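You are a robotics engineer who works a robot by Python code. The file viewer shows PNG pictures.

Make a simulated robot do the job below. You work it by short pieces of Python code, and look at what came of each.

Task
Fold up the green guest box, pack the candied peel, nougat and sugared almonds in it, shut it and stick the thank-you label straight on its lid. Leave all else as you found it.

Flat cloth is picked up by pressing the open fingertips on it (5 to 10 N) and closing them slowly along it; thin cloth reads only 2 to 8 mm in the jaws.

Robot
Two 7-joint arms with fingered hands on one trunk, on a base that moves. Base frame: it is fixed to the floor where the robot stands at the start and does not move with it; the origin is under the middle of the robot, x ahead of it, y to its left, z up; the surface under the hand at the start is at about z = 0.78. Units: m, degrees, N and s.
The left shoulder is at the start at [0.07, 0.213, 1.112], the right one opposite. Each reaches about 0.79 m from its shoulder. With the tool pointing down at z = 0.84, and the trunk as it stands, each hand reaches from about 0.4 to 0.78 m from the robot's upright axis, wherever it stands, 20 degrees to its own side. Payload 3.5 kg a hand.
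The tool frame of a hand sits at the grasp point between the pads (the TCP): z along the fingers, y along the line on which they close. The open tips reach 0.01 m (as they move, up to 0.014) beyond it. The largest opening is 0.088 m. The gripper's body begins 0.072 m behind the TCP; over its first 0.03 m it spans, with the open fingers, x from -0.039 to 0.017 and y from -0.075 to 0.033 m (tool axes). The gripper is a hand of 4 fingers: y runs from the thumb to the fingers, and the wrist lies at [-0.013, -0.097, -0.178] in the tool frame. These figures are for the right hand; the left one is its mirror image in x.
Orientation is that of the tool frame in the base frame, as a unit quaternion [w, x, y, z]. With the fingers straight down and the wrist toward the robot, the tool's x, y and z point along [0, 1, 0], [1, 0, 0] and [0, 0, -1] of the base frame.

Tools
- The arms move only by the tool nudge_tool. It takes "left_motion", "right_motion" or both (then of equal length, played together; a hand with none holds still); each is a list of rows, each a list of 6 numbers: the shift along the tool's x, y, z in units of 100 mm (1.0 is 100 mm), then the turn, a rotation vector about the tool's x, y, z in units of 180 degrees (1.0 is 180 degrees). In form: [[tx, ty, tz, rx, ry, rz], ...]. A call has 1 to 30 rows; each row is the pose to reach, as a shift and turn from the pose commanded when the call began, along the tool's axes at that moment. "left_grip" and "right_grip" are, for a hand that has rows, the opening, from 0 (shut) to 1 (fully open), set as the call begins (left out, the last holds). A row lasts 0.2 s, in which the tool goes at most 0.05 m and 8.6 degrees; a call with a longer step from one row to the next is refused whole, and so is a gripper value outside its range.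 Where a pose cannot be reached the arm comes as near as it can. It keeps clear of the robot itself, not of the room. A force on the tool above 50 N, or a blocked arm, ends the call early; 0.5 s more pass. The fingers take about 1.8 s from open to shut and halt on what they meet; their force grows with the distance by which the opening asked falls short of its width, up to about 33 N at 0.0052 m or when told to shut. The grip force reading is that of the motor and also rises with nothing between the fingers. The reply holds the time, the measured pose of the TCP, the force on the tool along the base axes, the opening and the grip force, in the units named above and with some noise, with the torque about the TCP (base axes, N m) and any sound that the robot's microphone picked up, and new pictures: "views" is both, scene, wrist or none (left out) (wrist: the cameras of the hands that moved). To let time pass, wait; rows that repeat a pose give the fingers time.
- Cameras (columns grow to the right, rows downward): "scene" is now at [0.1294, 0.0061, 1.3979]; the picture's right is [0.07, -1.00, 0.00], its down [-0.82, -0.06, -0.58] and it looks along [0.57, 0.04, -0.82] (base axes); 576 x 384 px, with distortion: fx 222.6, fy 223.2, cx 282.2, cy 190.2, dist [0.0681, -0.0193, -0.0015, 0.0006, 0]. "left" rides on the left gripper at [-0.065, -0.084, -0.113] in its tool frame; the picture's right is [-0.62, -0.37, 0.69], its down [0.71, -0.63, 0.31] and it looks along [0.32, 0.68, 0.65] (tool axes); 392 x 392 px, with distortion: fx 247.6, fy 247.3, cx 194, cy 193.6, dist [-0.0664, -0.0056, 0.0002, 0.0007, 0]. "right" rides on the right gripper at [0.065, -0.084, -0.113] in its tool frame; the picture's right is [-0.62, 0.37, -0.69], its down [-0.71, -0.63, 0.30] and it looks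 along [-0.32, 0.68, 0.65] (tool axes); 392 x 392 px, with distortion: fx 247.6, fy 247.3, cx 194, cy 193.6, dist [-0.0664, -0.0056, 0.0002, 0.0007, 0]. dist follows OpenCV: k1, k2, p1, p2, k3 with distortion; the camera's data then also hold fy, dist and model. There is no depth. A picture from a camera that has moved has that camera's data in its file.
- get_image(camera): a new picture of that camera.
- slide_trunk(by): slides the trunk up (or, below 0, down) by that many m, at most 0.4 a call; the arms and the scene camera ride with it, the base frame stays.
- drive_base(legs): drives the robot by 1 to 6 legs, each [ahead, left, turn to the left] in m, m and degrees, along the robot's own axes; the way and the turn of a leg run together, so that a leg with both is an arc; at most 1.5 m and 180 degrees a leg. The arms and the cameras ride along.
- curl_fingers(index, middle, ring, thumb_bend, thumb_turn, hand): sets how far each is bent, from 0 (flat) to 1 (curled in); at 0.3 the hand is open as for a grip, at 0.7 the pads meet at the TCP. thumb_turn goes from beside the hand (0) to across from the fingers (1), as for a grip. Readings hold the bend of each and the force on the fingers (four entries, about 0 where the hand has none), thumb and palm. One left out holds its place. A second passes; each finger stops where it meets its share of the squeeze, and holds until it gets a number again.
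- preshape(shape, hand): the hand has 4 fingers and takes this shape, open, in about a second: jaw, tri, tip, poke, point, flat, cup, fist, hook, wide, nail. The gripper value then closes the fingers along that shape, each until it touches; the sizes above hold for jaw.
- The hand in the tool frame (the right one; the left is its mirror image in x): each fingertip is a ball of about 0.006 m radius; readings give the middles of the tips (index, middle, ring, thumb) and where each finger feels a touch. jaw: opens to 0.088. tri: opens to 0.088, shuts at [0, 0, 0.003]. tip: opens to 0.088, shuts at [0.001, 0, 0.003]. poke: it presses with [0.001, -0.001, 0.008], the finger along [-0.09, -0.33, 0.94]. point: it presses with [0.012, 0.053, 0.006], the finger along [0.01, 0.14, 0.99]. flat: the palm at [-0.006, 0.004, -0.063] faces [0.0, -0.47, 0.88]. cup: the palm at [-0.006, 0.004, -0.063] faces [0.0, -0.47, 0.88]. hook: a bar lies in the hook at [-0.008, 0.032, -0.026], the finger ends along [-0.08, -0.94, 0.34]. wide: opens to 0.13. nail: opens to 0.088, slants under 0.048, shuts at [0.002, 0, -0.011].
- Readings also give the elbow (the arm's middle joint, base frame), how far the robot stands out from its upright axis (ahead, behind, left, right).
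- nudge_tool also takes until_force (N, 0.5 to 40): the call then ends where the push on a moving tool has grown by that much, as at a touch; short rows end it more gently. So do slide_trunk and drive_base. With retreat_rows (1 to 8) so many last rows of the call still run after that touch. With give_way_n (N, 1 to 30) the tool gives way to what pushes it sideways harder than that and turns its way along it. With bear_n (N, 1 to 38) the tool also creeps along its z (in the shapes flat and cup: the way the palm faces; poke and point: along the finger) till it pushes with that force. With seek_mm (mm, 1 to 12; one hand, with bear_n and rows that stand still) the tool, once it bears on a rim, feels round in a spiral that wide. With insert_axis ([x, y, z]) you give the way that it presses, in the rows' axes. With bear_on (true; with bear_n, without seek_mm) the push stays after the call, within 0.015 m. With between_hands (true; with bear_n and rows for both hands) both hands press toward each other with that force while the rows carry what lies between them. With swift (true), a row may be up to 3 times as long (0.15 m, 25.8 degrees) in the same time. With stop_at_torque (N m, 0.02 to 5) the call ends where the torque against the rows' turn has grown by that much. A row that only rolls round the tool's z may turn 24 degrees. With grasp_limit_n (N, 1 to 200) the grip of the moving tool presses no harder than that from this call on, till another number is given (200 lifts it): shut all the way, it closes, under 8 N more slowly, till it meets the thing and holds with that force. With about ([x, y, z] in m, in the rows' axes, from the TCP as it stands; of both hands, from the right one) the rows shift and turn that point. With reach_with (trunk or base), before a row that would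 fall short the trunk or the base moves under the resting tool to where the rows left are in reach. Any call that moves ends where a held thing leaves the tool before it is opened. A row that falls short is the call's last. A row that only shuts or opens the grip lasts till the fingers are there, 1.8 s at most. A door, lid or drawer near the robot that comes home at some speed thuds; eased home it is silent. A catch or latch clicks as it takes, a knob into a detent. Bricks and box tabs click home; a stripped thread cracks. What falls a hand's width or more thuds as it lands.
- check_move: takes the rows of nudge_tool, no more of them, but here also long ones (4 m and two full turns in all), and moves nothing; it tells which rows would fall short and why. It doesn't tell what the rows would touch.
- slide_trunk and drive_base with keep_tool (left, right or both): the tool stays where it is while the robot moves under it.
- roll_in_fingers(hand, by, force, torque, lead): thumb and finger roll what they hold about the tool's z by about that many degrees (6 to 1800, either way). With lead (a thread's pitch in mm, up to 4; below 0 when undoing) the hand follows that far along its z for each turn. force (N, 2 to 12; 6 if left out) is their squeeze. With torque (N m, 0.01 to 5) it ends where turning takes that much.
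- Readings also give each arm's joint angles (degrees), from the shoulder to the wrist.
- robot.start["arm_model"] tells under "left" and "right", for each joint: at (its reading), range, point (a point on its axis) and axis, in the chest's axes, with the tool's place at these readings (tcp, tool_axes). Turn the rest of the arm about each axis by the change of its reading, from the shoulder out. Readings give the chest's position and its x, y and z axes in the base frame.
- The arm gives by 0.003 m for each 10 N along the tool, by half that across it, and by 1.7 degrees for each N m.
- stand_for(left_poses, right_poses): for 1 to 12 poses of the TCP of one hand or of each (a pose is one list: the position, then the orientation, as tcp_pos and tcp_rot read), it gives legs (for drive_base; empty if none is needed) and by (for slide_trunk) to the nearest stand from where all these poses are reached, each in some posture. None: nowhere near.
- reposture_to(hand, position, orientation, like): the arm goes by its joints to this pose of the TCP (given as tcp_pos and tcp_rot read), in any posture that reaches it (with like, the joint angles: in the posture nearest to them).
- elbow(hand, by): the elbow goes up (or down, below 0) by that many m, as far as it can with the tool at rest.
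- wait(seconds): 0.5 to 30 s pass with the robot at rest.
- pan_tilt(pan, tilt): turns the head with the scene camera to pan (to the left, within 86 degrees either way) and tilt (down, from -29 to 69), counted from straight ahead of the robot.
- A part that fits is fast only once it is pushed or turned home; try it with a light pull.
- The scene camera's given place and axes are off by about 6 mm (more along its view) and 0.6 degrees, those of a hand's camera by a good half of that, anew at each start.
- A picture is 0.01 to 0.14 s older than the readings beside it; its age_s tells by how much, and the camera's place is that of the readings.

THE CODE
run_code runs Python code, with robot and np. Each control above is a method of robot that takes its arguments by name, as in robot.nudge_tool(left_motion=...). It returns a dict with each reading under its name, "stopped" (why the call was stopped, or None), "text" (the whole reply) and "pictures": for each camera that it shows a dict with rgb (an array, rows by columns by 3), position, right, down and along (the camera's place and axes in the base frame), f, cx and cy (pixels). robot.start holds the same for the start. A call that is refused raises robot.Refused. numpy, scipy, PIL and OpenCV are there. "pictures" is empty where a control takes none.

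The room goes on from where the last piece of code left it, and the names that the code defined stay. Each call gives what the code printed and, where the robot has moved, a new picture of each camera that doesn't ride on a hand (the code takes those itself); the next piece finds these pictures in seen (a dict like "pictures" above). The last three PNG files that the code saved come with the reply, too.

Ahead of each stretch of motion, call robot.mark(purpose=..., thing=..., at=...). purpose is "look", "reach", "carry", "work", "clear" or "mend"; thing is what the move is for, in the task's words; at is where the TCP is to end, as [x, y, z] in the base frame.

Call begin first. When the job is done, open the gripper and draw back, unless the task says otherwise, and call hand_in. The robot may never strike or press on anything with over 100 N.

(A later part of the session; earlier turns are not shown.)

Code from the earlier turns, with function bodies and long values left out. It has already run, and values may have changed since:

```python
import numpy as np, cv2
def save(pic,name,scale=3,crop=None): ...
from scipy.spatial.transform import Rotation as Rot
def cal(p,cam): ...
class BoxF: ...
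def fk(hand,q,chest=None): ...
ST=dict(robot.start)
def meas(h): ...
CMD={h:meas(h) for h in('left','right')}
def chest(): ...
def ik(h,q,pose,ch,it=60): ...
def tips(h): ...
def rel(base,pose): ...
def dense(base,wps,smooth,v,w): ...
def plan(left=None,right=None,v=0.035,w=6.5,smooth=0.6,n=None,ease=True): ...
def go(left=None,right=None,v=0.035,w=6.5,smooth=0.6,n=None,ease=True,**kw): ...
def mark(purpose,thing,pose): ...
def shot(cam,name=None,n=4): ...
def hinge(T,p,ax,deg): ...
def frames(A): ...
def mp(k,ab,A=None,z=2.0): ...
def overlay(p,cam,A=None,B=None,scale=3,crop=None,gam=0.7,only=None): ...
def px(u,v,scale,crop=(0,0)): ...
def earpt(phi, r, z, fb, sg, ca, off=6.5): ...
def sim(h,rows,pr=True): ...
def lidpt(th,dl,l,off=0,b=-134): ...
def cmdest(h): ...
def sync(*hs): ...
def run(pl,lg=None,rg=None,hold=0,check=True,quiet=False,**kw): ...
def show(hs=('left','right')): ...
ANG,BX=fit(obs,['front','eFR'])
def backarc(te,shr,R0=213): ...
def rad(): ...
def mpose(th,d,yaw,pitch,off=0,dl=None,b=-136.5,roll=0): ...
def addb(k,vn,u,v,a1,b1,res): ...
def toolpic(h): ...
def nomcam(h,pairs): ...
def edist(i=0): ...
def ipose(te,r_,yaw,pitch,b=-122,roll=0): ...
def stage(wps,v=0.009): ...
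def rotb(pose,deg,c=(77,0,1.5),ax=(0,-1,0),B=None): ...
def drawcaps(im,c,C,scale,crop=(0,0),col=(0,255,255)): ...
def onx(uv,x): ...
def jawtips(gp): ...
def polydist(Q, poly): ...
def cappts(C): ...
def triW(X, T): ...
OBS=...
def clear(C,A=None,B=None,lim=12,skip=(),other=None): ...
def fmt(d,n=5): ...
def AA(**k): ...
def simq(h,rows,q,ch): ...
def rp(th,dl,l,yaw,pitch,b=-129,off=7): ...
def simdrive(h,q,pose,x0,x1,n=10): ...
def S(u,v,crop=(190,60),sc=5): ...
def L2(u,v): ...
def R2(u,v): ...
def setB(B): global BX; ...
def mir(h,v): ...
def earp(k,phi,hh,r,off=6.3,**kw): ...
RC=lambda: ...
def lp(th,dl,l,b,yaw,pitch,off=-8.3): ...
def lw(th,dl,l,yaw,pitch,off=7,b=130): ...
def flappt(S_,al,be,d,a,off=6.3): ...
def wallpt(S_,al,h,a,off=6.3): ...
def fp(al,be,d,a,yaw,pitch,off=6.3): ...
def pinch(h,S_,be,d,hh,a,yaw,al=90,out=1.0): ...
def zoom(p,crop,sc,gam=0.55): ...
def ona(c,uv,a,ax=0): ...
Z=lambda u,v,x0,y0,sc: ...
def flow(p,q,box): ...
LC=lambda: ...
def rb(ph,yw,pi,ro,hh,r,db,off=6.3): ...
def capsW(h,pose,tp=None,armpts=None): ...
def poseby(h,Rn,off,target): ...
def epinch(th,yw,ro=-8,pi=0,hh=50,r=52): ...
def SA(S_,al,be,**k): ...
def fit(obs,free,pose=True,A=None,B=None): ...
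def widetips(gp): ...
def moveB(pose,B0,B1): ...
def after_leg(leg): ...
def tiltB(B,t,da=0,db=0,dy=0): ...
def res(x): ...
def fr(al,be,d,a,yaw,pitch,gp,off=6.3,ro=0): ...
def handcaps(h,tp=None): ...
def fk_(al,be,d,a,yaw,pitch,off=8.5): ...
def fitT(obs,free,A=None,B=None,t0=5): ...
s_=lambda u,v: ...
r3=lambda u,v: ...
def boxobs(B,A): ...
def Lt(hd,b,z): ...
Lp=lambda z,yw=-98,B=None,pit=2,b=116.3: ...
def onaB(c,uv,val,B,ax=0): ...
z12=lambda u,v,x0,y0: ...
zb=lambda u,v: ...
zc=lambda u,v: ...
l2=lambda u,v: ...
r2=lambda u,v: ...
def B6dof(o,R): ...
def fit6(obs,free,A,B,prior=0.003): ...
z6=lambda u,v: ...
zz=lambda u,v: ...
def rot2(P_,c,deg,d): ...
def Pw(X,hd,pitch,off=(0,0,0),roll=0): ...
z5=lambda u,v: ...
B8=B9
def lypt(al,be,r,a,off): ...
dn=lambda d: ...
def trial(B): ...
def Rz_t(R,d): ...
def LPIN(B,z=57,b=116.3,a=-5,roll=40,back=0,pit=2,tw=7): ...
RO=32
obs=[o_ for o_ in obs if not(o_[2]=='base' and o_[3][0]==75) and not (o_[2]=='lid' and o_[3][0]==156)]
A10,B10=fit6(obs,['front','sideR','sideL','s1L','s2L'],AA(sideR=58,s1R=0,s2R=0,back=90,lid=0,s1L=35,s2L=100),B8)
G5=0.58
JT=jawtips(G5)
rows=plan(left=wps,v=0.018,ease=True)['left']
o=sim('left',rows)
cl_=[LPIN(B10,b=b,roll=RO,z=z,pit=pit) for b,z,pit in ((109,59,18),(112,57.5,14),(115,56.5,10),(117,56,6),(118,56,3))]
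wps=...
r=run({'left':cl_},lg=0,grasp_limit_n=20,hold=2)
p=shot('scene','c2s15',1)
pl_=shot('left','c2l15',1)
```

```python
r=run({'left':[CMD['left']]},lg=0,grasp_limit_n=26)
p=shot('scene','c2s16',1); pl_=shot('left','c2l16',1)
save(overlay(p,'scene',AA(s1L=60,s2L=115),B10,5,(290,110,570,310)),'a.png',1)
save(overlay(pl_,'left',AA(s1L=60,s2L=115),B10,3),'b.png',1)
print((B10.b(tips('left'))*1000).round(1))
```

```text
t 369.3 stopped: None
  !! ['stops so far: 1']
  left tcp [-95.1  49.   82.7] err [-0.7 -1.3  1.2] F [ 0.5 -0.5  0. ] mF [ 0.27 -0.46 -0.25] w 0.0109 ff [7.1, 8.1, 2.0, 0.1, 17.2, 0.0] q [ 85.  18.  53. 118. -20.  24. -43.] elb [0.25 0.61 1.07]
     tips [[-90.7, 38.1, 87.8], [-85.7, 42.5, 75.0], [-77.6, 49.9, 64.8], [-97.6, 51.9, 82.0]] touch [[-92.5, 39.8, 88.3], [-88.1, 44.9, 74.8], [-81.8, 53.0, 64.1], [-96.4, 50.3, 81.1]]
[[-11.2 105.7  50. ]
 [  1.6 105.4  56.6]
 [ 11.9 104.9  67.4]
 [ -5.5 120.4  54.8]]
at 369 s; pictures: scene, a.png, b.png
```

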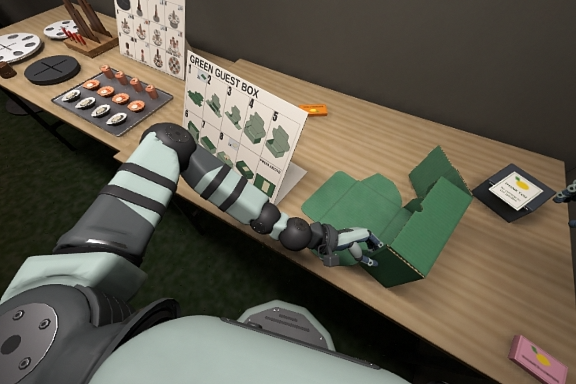

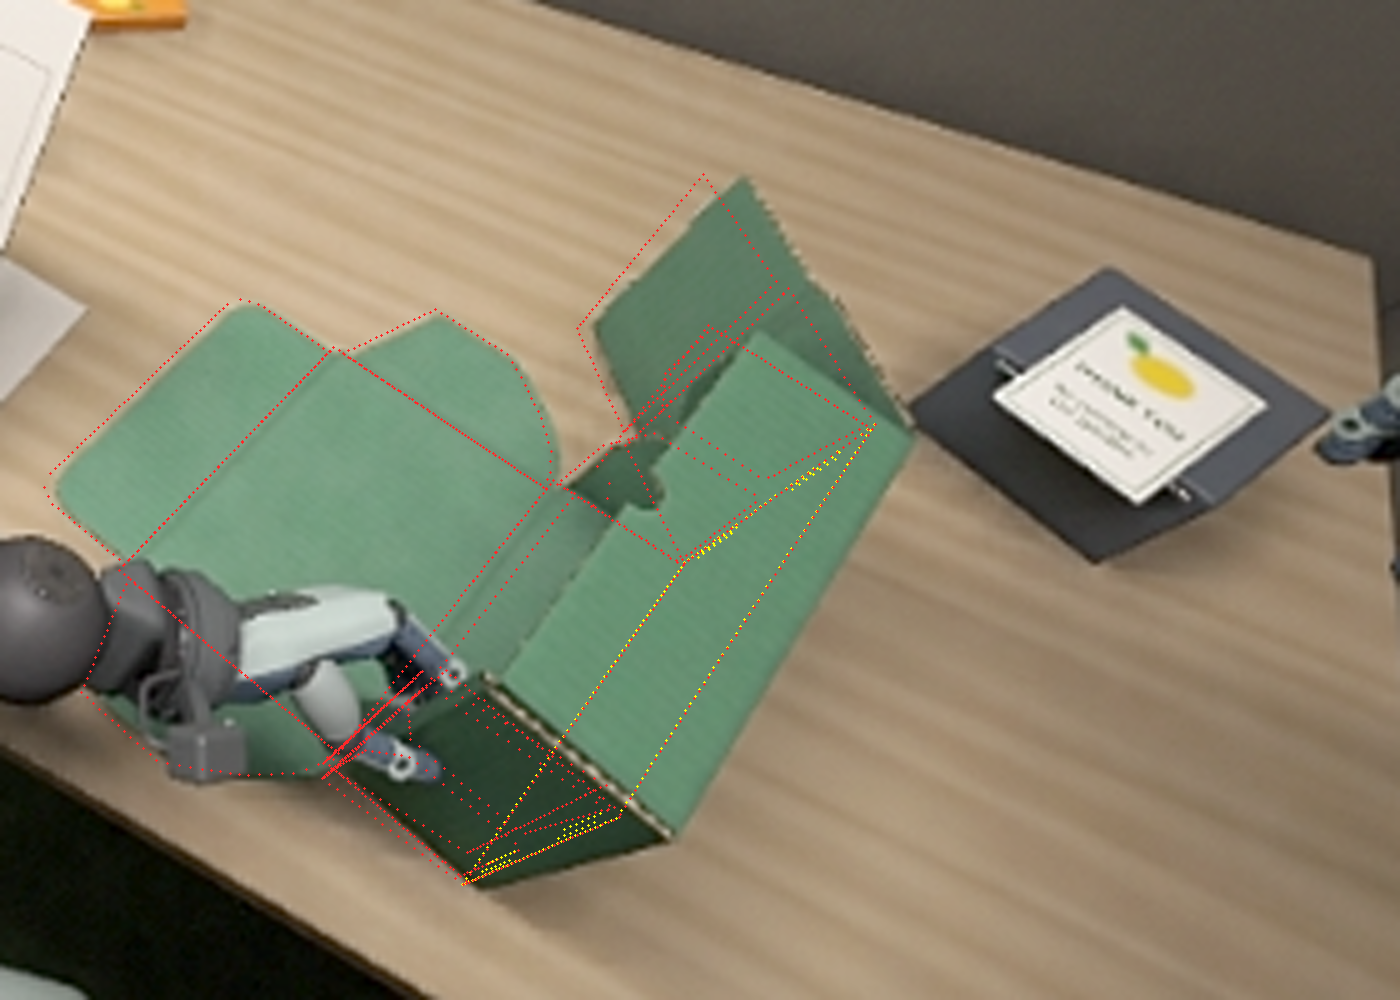

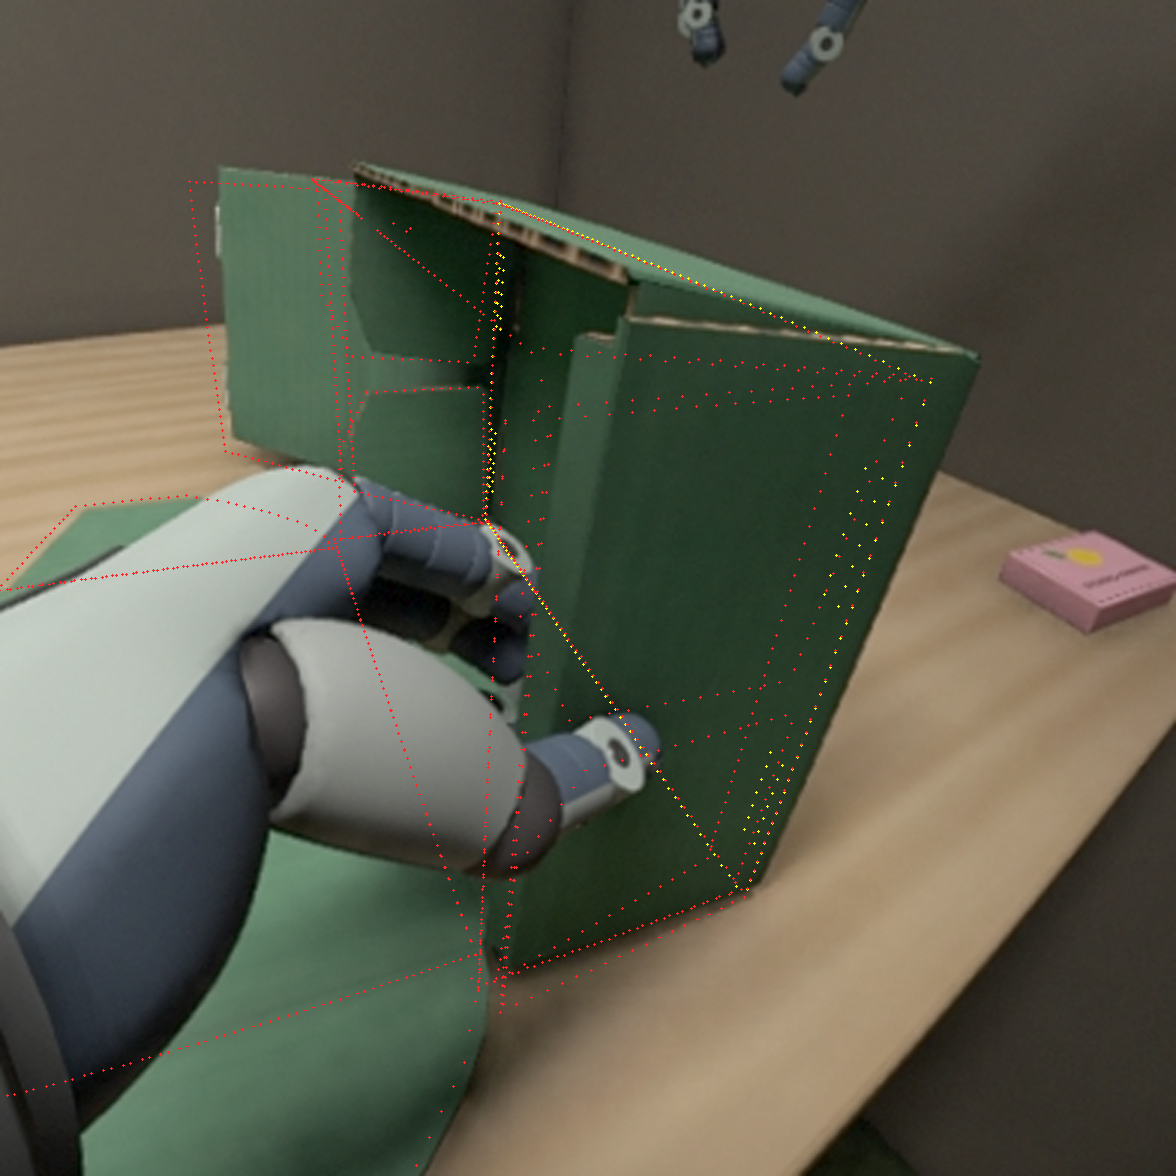

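```python
obs=[(p,'scene','front',(-155,-117.5,0),z5(759,329)),(p,'scene','front',(-77,-117.5,0),z5(915,433)),(p,'scene','front',(-155,117.5,0),z5(502,678)),(p,'scene','front',(-77,117.5,0),z5(674,836)),
(p,'scene','base',(78,121,0.5),z5(480,888)),(p,'scene','wingR',(274,-179),z5(439,315)),(p,'scene','lid',(305,-109),z5(337,353)),(p,'scene','lid',(156,-109),z5(560,487)),(p,'scene','s2R',(-70.5,-281),z5(745,176)),(p,'scene','s2R',(70.5,-281),z5(593,330)),
(pl_,'left','front',(-155,117.5,0),r3(634,279)),(pl_,'left','front',(-155,-117.5,0),r3(355,163)),(pl_,'left','base',(-77.5,120.5,0.5),r3(980,357)),(pl_,'left','base',(78,121,0.5),r3(761,882)),
(pl_,'left','sideL',(-77.5,198,1.3),r3(624,319)),(pl_,'left','sideL',(77.5,198,0),r3(510,973)),(pl_,'left','s2R',(-70.5,-281),r3(219,167)),(pl_,'left','s2R',(70.5,-281),r3(231,436)),(pl_,'left','s2L',(-73.5,205.5,0),r3(578,335))]
A11,B11=fit6(obs,['front','back','lid','sideR','sideL'],AA(s1L=70,s2L=110),B10)
print(B11.R.round(3), 'heading',np.degrees(np.arctan2(-B11.R[0,1],B11.R[1,1])),'tip',np.degrees(np.arccos(B11.R[2,2])))
for k,ab in (('base',(77,120)),('base',(77,-120)),('base',(-77,120)),('tuck',(376,100)),('lid',(156,0))): print(k,ab,B11.w(mp(k,ab,A11)/1000).round(3))
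c=cal(pl_,'left')
print(onaB(c,r3(577,336),-73.5,B11).round(1),onaB(c,r3(612,340),-73.5,B11).round(1),onaB(c,r3(624,319),-77.5,B11).round(1), (B11.b(np.array(c['position']))*1000).round())
print((B11.b(tips('left'))*1000).round(1))
save(zoom(pl_,(170,75,250,135),16,0.55),'a.png',1)
```

```text
fit {'front': 86.3, 'back': 89.9, 'lid': -8.2, 'sideR': 50.0, 'sideL': 90.0} o [0.4383 0.0814 0.8588] res [1.  1.8 1.9 0.5 0.9 0.3 0.4 0.2 0.5 1.1 1.9 1.2 0.3 0.7 1.2 2.3 0.3 0.5
 1.4]
[[ 0.009 -0.971  0.238]
 [ 0.079  0.238  0.968]
 [-0.997  0.01   0.079]] heading 76.21528069343911 tip 85.4876470904186
base (77, 120) [[0.323 0.118 0.783]]
base (77, -120) [[0.556 0.061 0.781]]
base (-77, 120) [[0.322 0.106 0.937]]
tuck (376, 100) [[0.413 0.402 0.775]]
lid (156, 0) [[0.458 0.165 0.789]]
[-73.5 113.2  83.7] [-73.5 114.2  78.2] [-77.5 117.9  78.9] [-97. 217. 135.]
[[ -4.1 109.   60.3]
 [  9.2 108.4  66. ]
 [ 20.2 107.9  76. ]
 [  2.2 123.6  64.6]]
at 369 s; pictures: a.png
```

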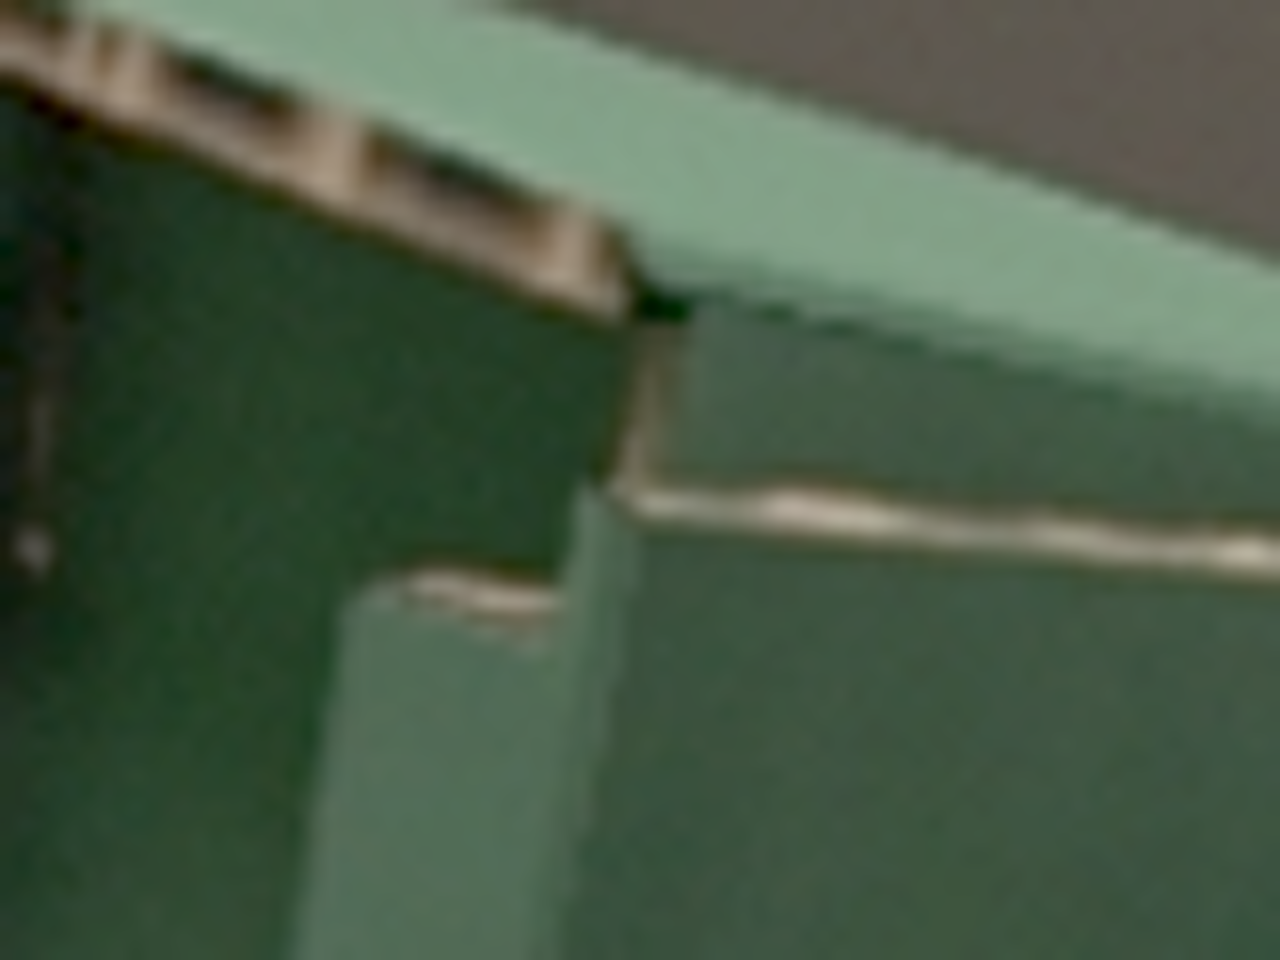

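```python
ANG.update(front=86.3,back=89.5,lid=-6,sideR=50,sideL=90,s1L=62,s2L=118)
def Btip(pl_xy,hd,tip,dz=0):
    # pl_xy: world xy of the back-left bottom corner (77,120); tip: backward tip about the back edge
    R0=Rot.from_euler('z',hd,degrees=True).as_matrix(); R=R0@Rot.from_euler('y',tip,degrees=True).as_matrix()
    o=np.array([*pl_xy,0.781+0.0015+dz])-R@np.array([0.077,0.120,0.0015]); return B6dof(o,R)
BW=BoxF(0.45,0.185,24,0.781); cW=BW.w([0.077,0.120,0])[:2]; print(cW)
c0=np.array([0.323,0.118])
KF=[(c0,76.2,85.5),(c0,76.2,72),(c0,75,56),(c0+[0.008,0.012],71,40),(c0+[0.035,0.05],60,22),(c0+[0.075,0.105],46,7),(c0+[0.11,0.155],35,0),(cW,24,0)]
Bs=[Btip(*k) for k in KF]
c=CMD['left']; corr=B11.w([0.077,0.12,0.0015])-Bs[0].w([0.077,0.12,0.0015]); print(corr.round(4))
LW=[moveB(c,Bs[0],B) for B in Bs]
q=np.array(ST['left_joint angles']); ch=chest(); prev=c; RCc=RC()
for B,po in zip(Bs,LW):
    f,T=dense(prev,[po],0,0.02,4) if po is not LW[0] else ((lambda s:po),1)
    for s_i in np.linspace(0,T,5)[1:]: q,e=ik('left',q,f(s_i),ch)
    prev=po; pts=fk('left',q,ch)[2]
    print(np.round(po[0],3),round(e,4),np.round(q),fmt(clear(capsW('left',po,None,pts),ANG,B,lim=15,skip=('sideL','s1L','s2L','eFL','eBL')),3),'|',fmt(boxobs(B,ANG),3),'|',fmt(clear(RCc,ANG,B,lim=40,skip=list(OBS)),2))
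rows=plan(left=LW[1:],v=0.025,w=6)['left']; print(len(rows))
print(robot.check_move(left_motion=[list(rel(c,x)) for x in rows])['text'])
```

```text
[0.4715346  0.32594418]
[-0.0002 -0.0005  0.0009]
[0.337 0.174 0.863] 0.0 [ 85.  18.  53. 118. -20.  24. -43.]  |  | 
[0.332 0.154 0.874] 0.0 [ 96.   9.  57. 122.  -1.  36. -30.]  |  | 
[0.326 0.128 0.881] 0.0001 [108.  -6.  66. 119.  28.  38.  -5.]  |  | 
[0.326 0.114 0.88 ] 0.0 [112. -18.  74. 112.  49.  30.  -1.]  |  | 
[0.336 0.128 0.87 ] 0.0 [107. -21.  79. 106.  63.  29. -19.]  |  | 
[0.352 0.174 0.855] 0.0 [116. -21.  68. 113.  52.  31. -33.]  |  | 
[0.372 0.229 0.846] 0.0 [128. -19.  50. 120.  24.  35. -49.]  |  | 
[0.403 0.295 0.846] 0.0002 [132. -15.  24. 120. -16.  27. -78.]  |  | 
21
every row is in reach
left fingertips at the last pose, as now bent (base frame): [[0.404, 0.282, 0.844], [0.414, 0.287, 0.849], [0.425, 0.292, 0.859], [0.402, 0.299, 0.848]]
at 369 s; pictures: scene
```

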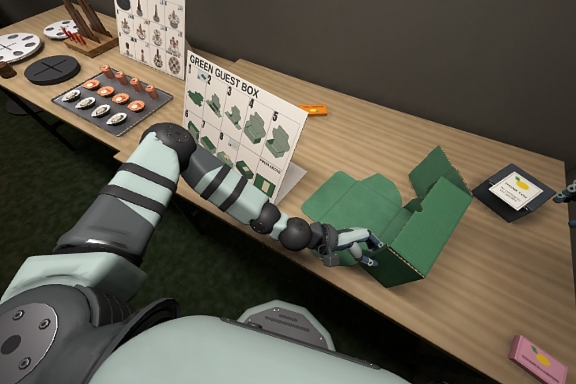

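```python
mark('mend','guest box (stand it up again)',LW[-1])
r=go(left=LW[1:4],v=0.025,w=6)
p=shot('scene','c2s17',1); pl_=shot('left','c2l17',1)
save(overlay(p,'scene',ANG,Bs[3],5,(290,90,570,310)),'a.png',1)
save(overlay(pl_,'left',ANG,Bs[3],3),'b.png',1)
```

```text
t 371.6 stopped: None
  !! ['stops so far: 1']
  left tcp [-135.1    6.    99. ] err [-0.1  1.   0.2] F [ 0.3 -0.3 -0.9] mF None w 0.0078 ff [11.2, 8.2, 1.6, 0.0, 21.0, 0.0] q [116. -19.  72. 113.  46.  29.   1.] elb [0.26 0.41 1.23]
     tips [[-133.5, -6.6, 99.3], [-121.5, 5.9, 95.2], [-113.0, 14.3, 95.9], [-139.2, 10.2, 97.8]] touch [[-134.7, -4.0, 98.7], [-124.4, 8.2, 95.2], [-116.0, 16.8, 95.2], [-136.8, 7.7, 97.5]]
at 372 s; pictures: scene, a.png, b.png
```

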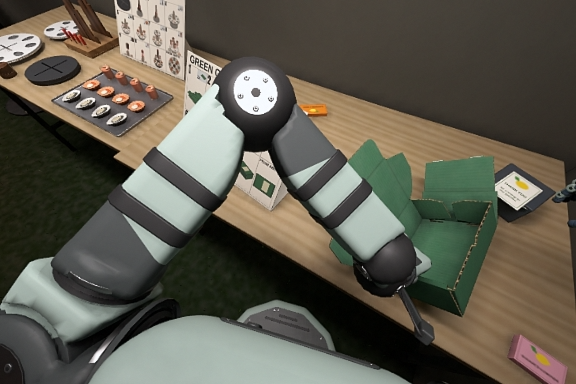

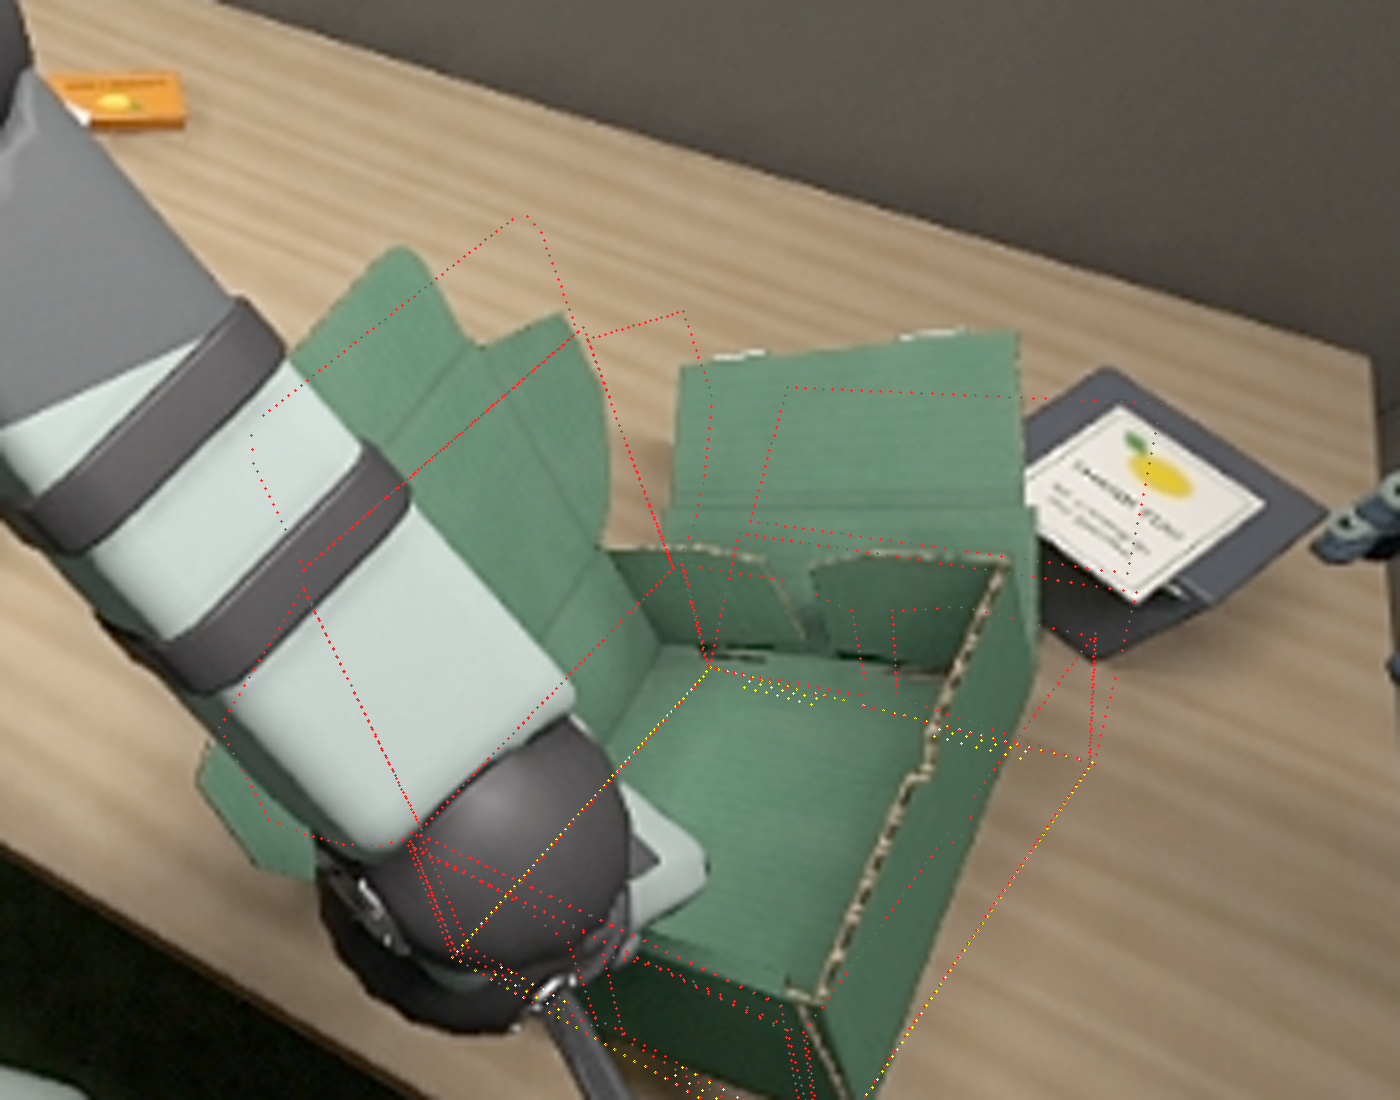

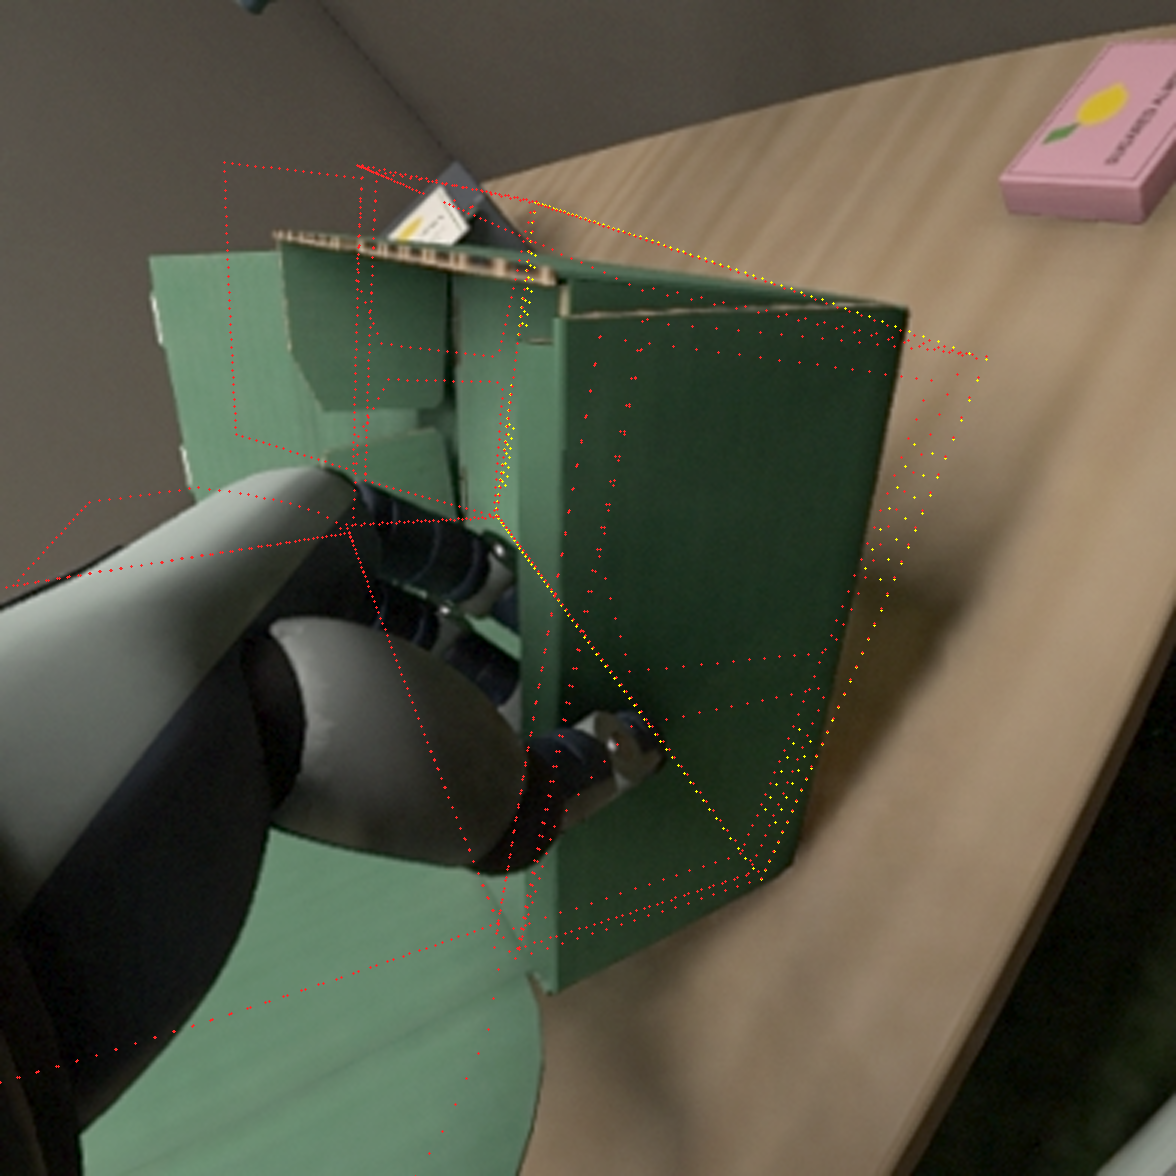

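```python
z5b=lambda u,v:((u+.5)/5-.5+290,(v+.5)/5-.5+90)
obs=[(p,'scene','front',(-155,-117.5,1),z5b(1010,560)),(p,'scene','front',(-155,117.5,1),z5b(822,1000)),(p,'scene','back',(156,-117.5,1),z5b(612,548)),(p,'scene','base',(75,-116,2.6),z5b(663,645)),
(p,'scene','wingR',(274,-179),z5b(561,313)),(p,'scene','lid',(305,-109),z5b(473,342)),(p,'scene','wingL',(274,179),z5b(195,778)),(p,'scene','s2R',(-70.5,-281),z5b(1018,331)),(p,'scene','s2R',(70.5,-281),z5b(680,368)),
(pl_,'left','front',(-155,117.5,0),r3(566,277)),(pl_,'left','front',(-155,-117.5,0),r3(275,233)),(pl_,'left','base',(-77.5,120.5,0.5),r3(909,311)),(pl_,'left','base',(78,121,0.5),r3(793,863)),
(pl_,'left','sideL',(-77.5,198,1.3),r3(560,319)),(pl_,'left','sideL',(77.5,198,0),r3(552,994)),(pl_,'left','s2R',(-70.5,-281),r3(150,257))]
A12,B12=fit6(obs,['front','back','lid','sideR'],ANG,Bs[3])
print(B12.R.round(3), 'heading',np.degrees(np.arctan2(-B12.R[0,1],B12.R[1,1])),'tip',np.degrees(np.arccos(B12.R[2,2])))
for k,ab in (('base',(77,120)),('base',(77,-120)),('base',(-77,120)),('tuck',(376,100))): print(k,ab,B12.w(mp(k,ab,A12)/1000).round(4))
print((B12.b(tips('left'))*1000).round(1),(B12.R.T@meas('left')[1]).round(2))
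```

```text
fit {'front': 86.0, 'back': 91.5, 'lid': -9.4, 'sideR': 49.5} o [0.4351 0.0458 0.8343] res [1.4 3.  1.3 0.5 1.  1.  0.8 0.8 0.8 2.1 1.  0.7 1.5 1.9 1.6 0.6]
[[ 0.123 -0.982  0.14 ]
 [ 0.693  0.186  0.697]
 [-0.71   0.011  0.704]] heading 79.28098291075786 tip 45.278003256794975
base (77, 120) [[0.327  0.1228 0.7823]]
base (77, -120) [[0.5628 0.0782 0.7797]]
base (-77, 120) [[0.308  0.0161 0.8917]]
tuck (376, 100) [[0.3915 0.3449 0.971 ]]
[[ -4.2 111.4  59.3]
 [ 10.9 110.8  68.8]
 [ 18.8 110.1  77.7]
 [  3.1 126.9  64.3]] [[ 0.8  -0.25  0.54]
 [-0.27 -0.96 -0.03]
 [ 0.53 -0.12 -0.84]]
at 372 s; pictures: none, as the robot has not moved
```

```python
ANG.update(front=86,back=90,lid=-8)
c0=np.array([0.327,0.1228])
KF=[(c0,79.3,45.3,0),(c0+[0.008,0.012],74,30,-0.001),(c0+[0.03,0.045],63,14,-0.001),(c0+[0.06,0.088],52,1,-0.001),(c0+[0.10,0.15],37,0,-0.0005),(cW,22,0,-0.001)]
Bs=[Btip(*k) for k in KF]
c=CMD['left']; LW=[moveB(c,Bs[0],B) for B in Bs]
q=np.array(ST['left_joint angles']); ch=chest(); prev=c
for B,po in list(zip(Bs,LW))[1:]:
    f,T=dense(prev,[po],0,0.02,4)
    for s_i in np.linspace(0,T,5)[1:]: q,e=ik('left',q,f(s_i),ch)
    prev=po; pts=fk('left',q,ch)[2]
    print(np.round(po[0],3),round(e,4),np.round(q),fmt(clear(capsW('left',po,None,pts),ANG,B,lim=15,skip=('sideL','s1L','s2L','eFL','eBL')),3),'|',fmt(boxobs(B,ANG),3))
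mark('mend','guest box (stand it up again)',LW[-1])
r=go(left=LW[1:],v=0.025,w=6)
p=shot('scene','c2s18',1); pl_=shot('left','c2l18',1)
CR2=(260,90,576,330)
save(overlay(p,'scene',ANG,BW,5,CR2),'a.png',1)
save(overlay(pl_,'left',ANG,BW,3),'b.png',1)
```

```text
[0.326 0.102 0.873] 0.0153 [ 88. -23.  92.  97.  83.  38. -20.]  | 
[0.331 0.116 0.86 ] 0.0463 [ 91. -23.  88.  95.  84.  37. -33.]  | 
[0.342 0.152 0.845] 0.0316 [ 92. -23.  82. 100.  84.  41. -43.]  | 
[0.367 0.227 0.844] 0.0 [ 74.  -2.  95. 113.  83.  51. -80.]  | 
[0.402 0.297 0.844] 0.0 [  49.   13.  128.  114.   83.   44. -132.]  | 
Traceback (most recent call last):
  File "code187", line 13, in <module>
    r=go(left=LW[1:],v=0.025,w=6)
  File "code12", line 57, in go
    def go(left=None,right=None,v=0.035,w=6.5,smooth=0.6,n=None,ease=True,**kw): return run(plan(left,right,v,w,smooth,n,ease),**kw)
                                                                                        ~~~^^^^^^^^^^^^^^^^^^^^^^^^^^^^^^^^^^^^^^^^^
  File "code38", line 15, in run
    if 'every row is in reach' not in t: raise RuntimeError(t)
                                         ^^^^^^^^^^^^^^^^^^^^^
RuntimeError: left hand would fall short: row 4, 5, 6, 7, 8, 9, 10 (row 4: joint 2, 5 at its end (1 is at the shoulder); short by 0.003 m and 6.0 degrees; another posture of the arm reaches the last pose; with reach_with the robot looks for a place from which the rows are in reach)
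left fingertips at the last pose, as now bent (base frame): [[0.401, 0.285, 0.84], [0.415, 0.291, 0.849], [0.422, 0.293, 0.858], [0.401, 0.303, 0.845]]
at 372 s; pictures: scene
```

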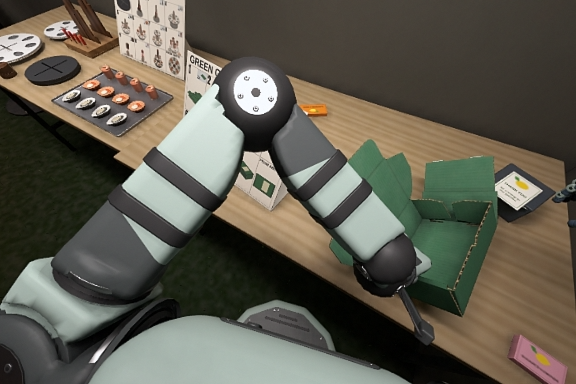

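```python
KF=[(c0,79.3,45.3,0),(c0+[0.016,0.028],76,34,-0.001),(c0+[0.042,0.072],68,18,-0.001),(c0+[0.072,0.12],57,3,-0.001),(c0+[0.11,0.168],40,0,-0.0005),(cW,22,0,-0.001)]
LAG=[0,1,6,14,20,22]
Bs=[Btip(*k) for k in KF]
LW=[]
for B,lg_ in zip(Bs,LAG):
    po=moveB(c,Bs[0],B); LW.append((po[0],Rot.from_rotvec(B.R[:,1]*np.radians(lg_)).as_matrix()@po[1]))
q=np.array(ST['left_joint angles']); prev=c
for B,po in list(zip(Bs,LW))[1:]:
    f,T=dense(prev,[po],0,0.02,4)
    for s_i in np.linspace(0,T,5)[1:]: q,e=ik('left',q,f(s_i),ch)
    prev=po; pts=fk('left',q,ch)[2]
    print(np.round(po[0],3),round(e,4),np.round(q),fmt(clear(capsW('left',po,None,pts),ANG,B,lim=15,skip=('sideL','s1L','s2L','eFL','eBL')),3),'|',fmt(boxobs(B,ANG),3))
rows=plan(left=LW[1:],v=0.025,w=6)['left']; print(len(rows),(Bs[-1].R.T@LW[-1][1]).round(2))
print(robot.check_move(left_motion=[list(rel(c,x)) for x in rows])['text'])
```

```text
[0.337 0.124 0.875] 0.0 [112. -21.  76. 106.  57.  25.  -8.]  | 
[0.35  0.146 0.864] 0.0002 [110. -21.  75. 104.  60.  24. -21.]  | 
[0.36  0.182 0.848] 0.0 [119. -20.  63. 109.  43.  22. -32.]  | 
[0.38  0.242 0.844] 0.0003 [130. -15.  37. 114.  -1.  15. -56.]  | 
[0.402 0.297 0.844] 0.0 [127. -10.  21. 107. -22.  -4. -79.]  | 
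14 [[ 0.95 -0.26  0.19]
 [-0.26 -0.96 -0.02]
 [ 0.19 -0.03 -0.98]]
every row is in reach
left fingertips at the last pose, as now bent (base frame): [[0.399, 0.284, 0.842], [0.415, 0.291, 0.846], [0.425, 0.294, 0.851], [0.401, 0.303, 0.845]]
at 372 s; pictures: scene
```

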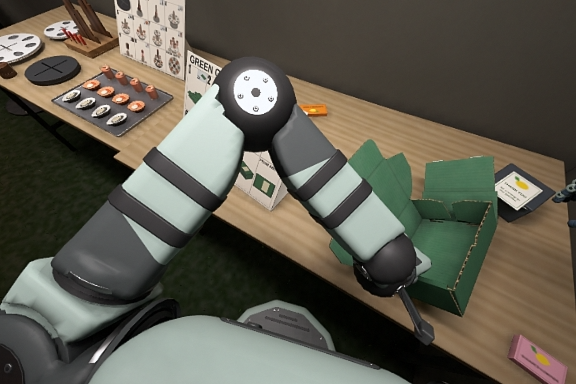

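```python
KF=[(c0,79.3,45.3,0),(c0,78,34,-0.0015),(c0+[0.003,0.006],74,22,-0.0015),(c0+[0.035,0.06],63,7,-0.001),(c0+[0.075,0.122],50,0,-0.0005),(c0+[0.11,0.168],38,0,-0.0005),(cW,22,0,-0.001)]
LAG=[0,11,23,28,27,25,24]
Bs=[Btip(*k) for k in KF]
LW=[]
for B,lg_ in zip(Bs,LAG):
    po=moveB(c,Bs[0],B); LW.append((po[0],Rot.from_rotvec(B.R[:,1]*np.radians(lg_)).as_matrix()@po[1]))
q=np.array(ST['left_joint angles']); prev=c
for B,po in list(zip(Bs,LW))[1:]:
    f,T=dense(prev,[po],0,0.02,4)
    for s_i in np.linspace(0,T,5)[1:]: q,e=ik('left',q,f(s_i),ch)
    prev=po; pts=fk('left',q,ch)[2]
    print(np.round(po[0],3),round(e,4),np.round(q),fmt(clear(capsW('left',po,None,pts),ANG,B,lim=15,skip=('sideL','s1L','s2L','eFL','eBL')),3),'|',fmt(boxobs(B,ANG),3))
rows=plan(left=LW[1:],v=0.022,w=6)['left']; print(len(rows),(Bs[-1].R.T@LW[-1][1]).round(2))
print(robot.check_move(left_motion=[list(rel(c,x)) for x in rows])['text'])
```

```text
[0.322 0.096 0.875] 0.0002 [109. -20.  75. 108.  50.  30.  -3.]  | 
[0.318 0.084 0.867] 0.0001 [106. -21.  75. 106.  47.  30. -10.]  | 
[0.332 0.123 0.852] 0.0 [115. -20.  66. 108.  36.  23. -23.]  | 
[0.354 0.187 0.844] 0.0 [125. -17.  50. 113.  15.  18. -40.]  | 
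[0.378 0.244 0.844] 0.0 [128. -12.  36. 112.  -5.   9. -60.]  | 
[0.402 0.297 0.844] 0.0 [125.  -6.  25. 105. -18.  -7. -81.]  | 
14 [[ 0.95 -0.27  0.15]
 [-0.26 -0.96 -0.02]
 [ 0.16 -0.02 -0.99]]
every row is in reach
left fingertips at the last pose, as now bent (base frame): [[0.399, 0.284, 0.843], [0.415, 0.291, 0.845], [0.426, 0.294, 0.85], [0.401, 0.303, 0.845]]
at 372 s; pictures: scene
```

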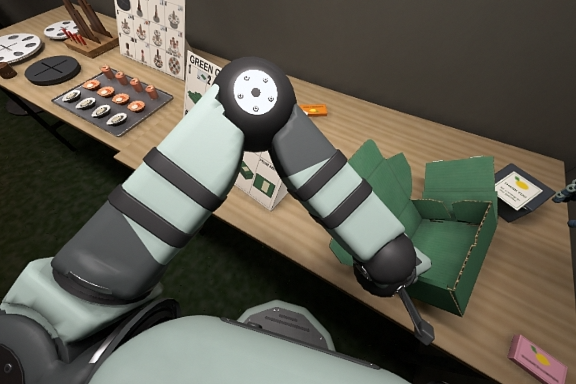

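```python
mark('mend','guest box (stand it up again)',LW[-1])
r=go(left=LW[1:3],v=0.011,w=6,ease=False)
p=shot('scene','c2s18',1); pl_=shot('left','c2l18',1)
CR2=(260,90,576,330)
save(overlay(p,'scene',ANG,Bs[2],5,CR2),'a.png',1)
save(overlay(pl_,'left',ANG,Bs[2],3),'b.png',1)
```

```text
t 372.8 stopped: None
  !! ['stops so far: 1']
  left tcp [-157.2  -17.6   91.2] err [ 0.5 -1.1  5.3] F [-0.6 -2.1 10.7] mF None w 0.0085 ff [12.4, 12.8, 0.7, 0.0, 24.0, 0.1] q [111. -22.  74. 107.  45.  29.  -7.] elb [0.27 0.4  1.2 ]
     tips [[-155.5, -31.3, 91.5], [-143.4, -18.1, 88.6], [-134.4, -11.1, 88.0], [-161.5, -15.2, 90.4]] touch [[-157.3, -28.6, 91.3], [-145.8, -16.1, 88.8], [-138.1, -8.8, 88.8], [-159.1, -16.4, 90.0]]
at 373 s; pictures: scene, a.png, b.png
```

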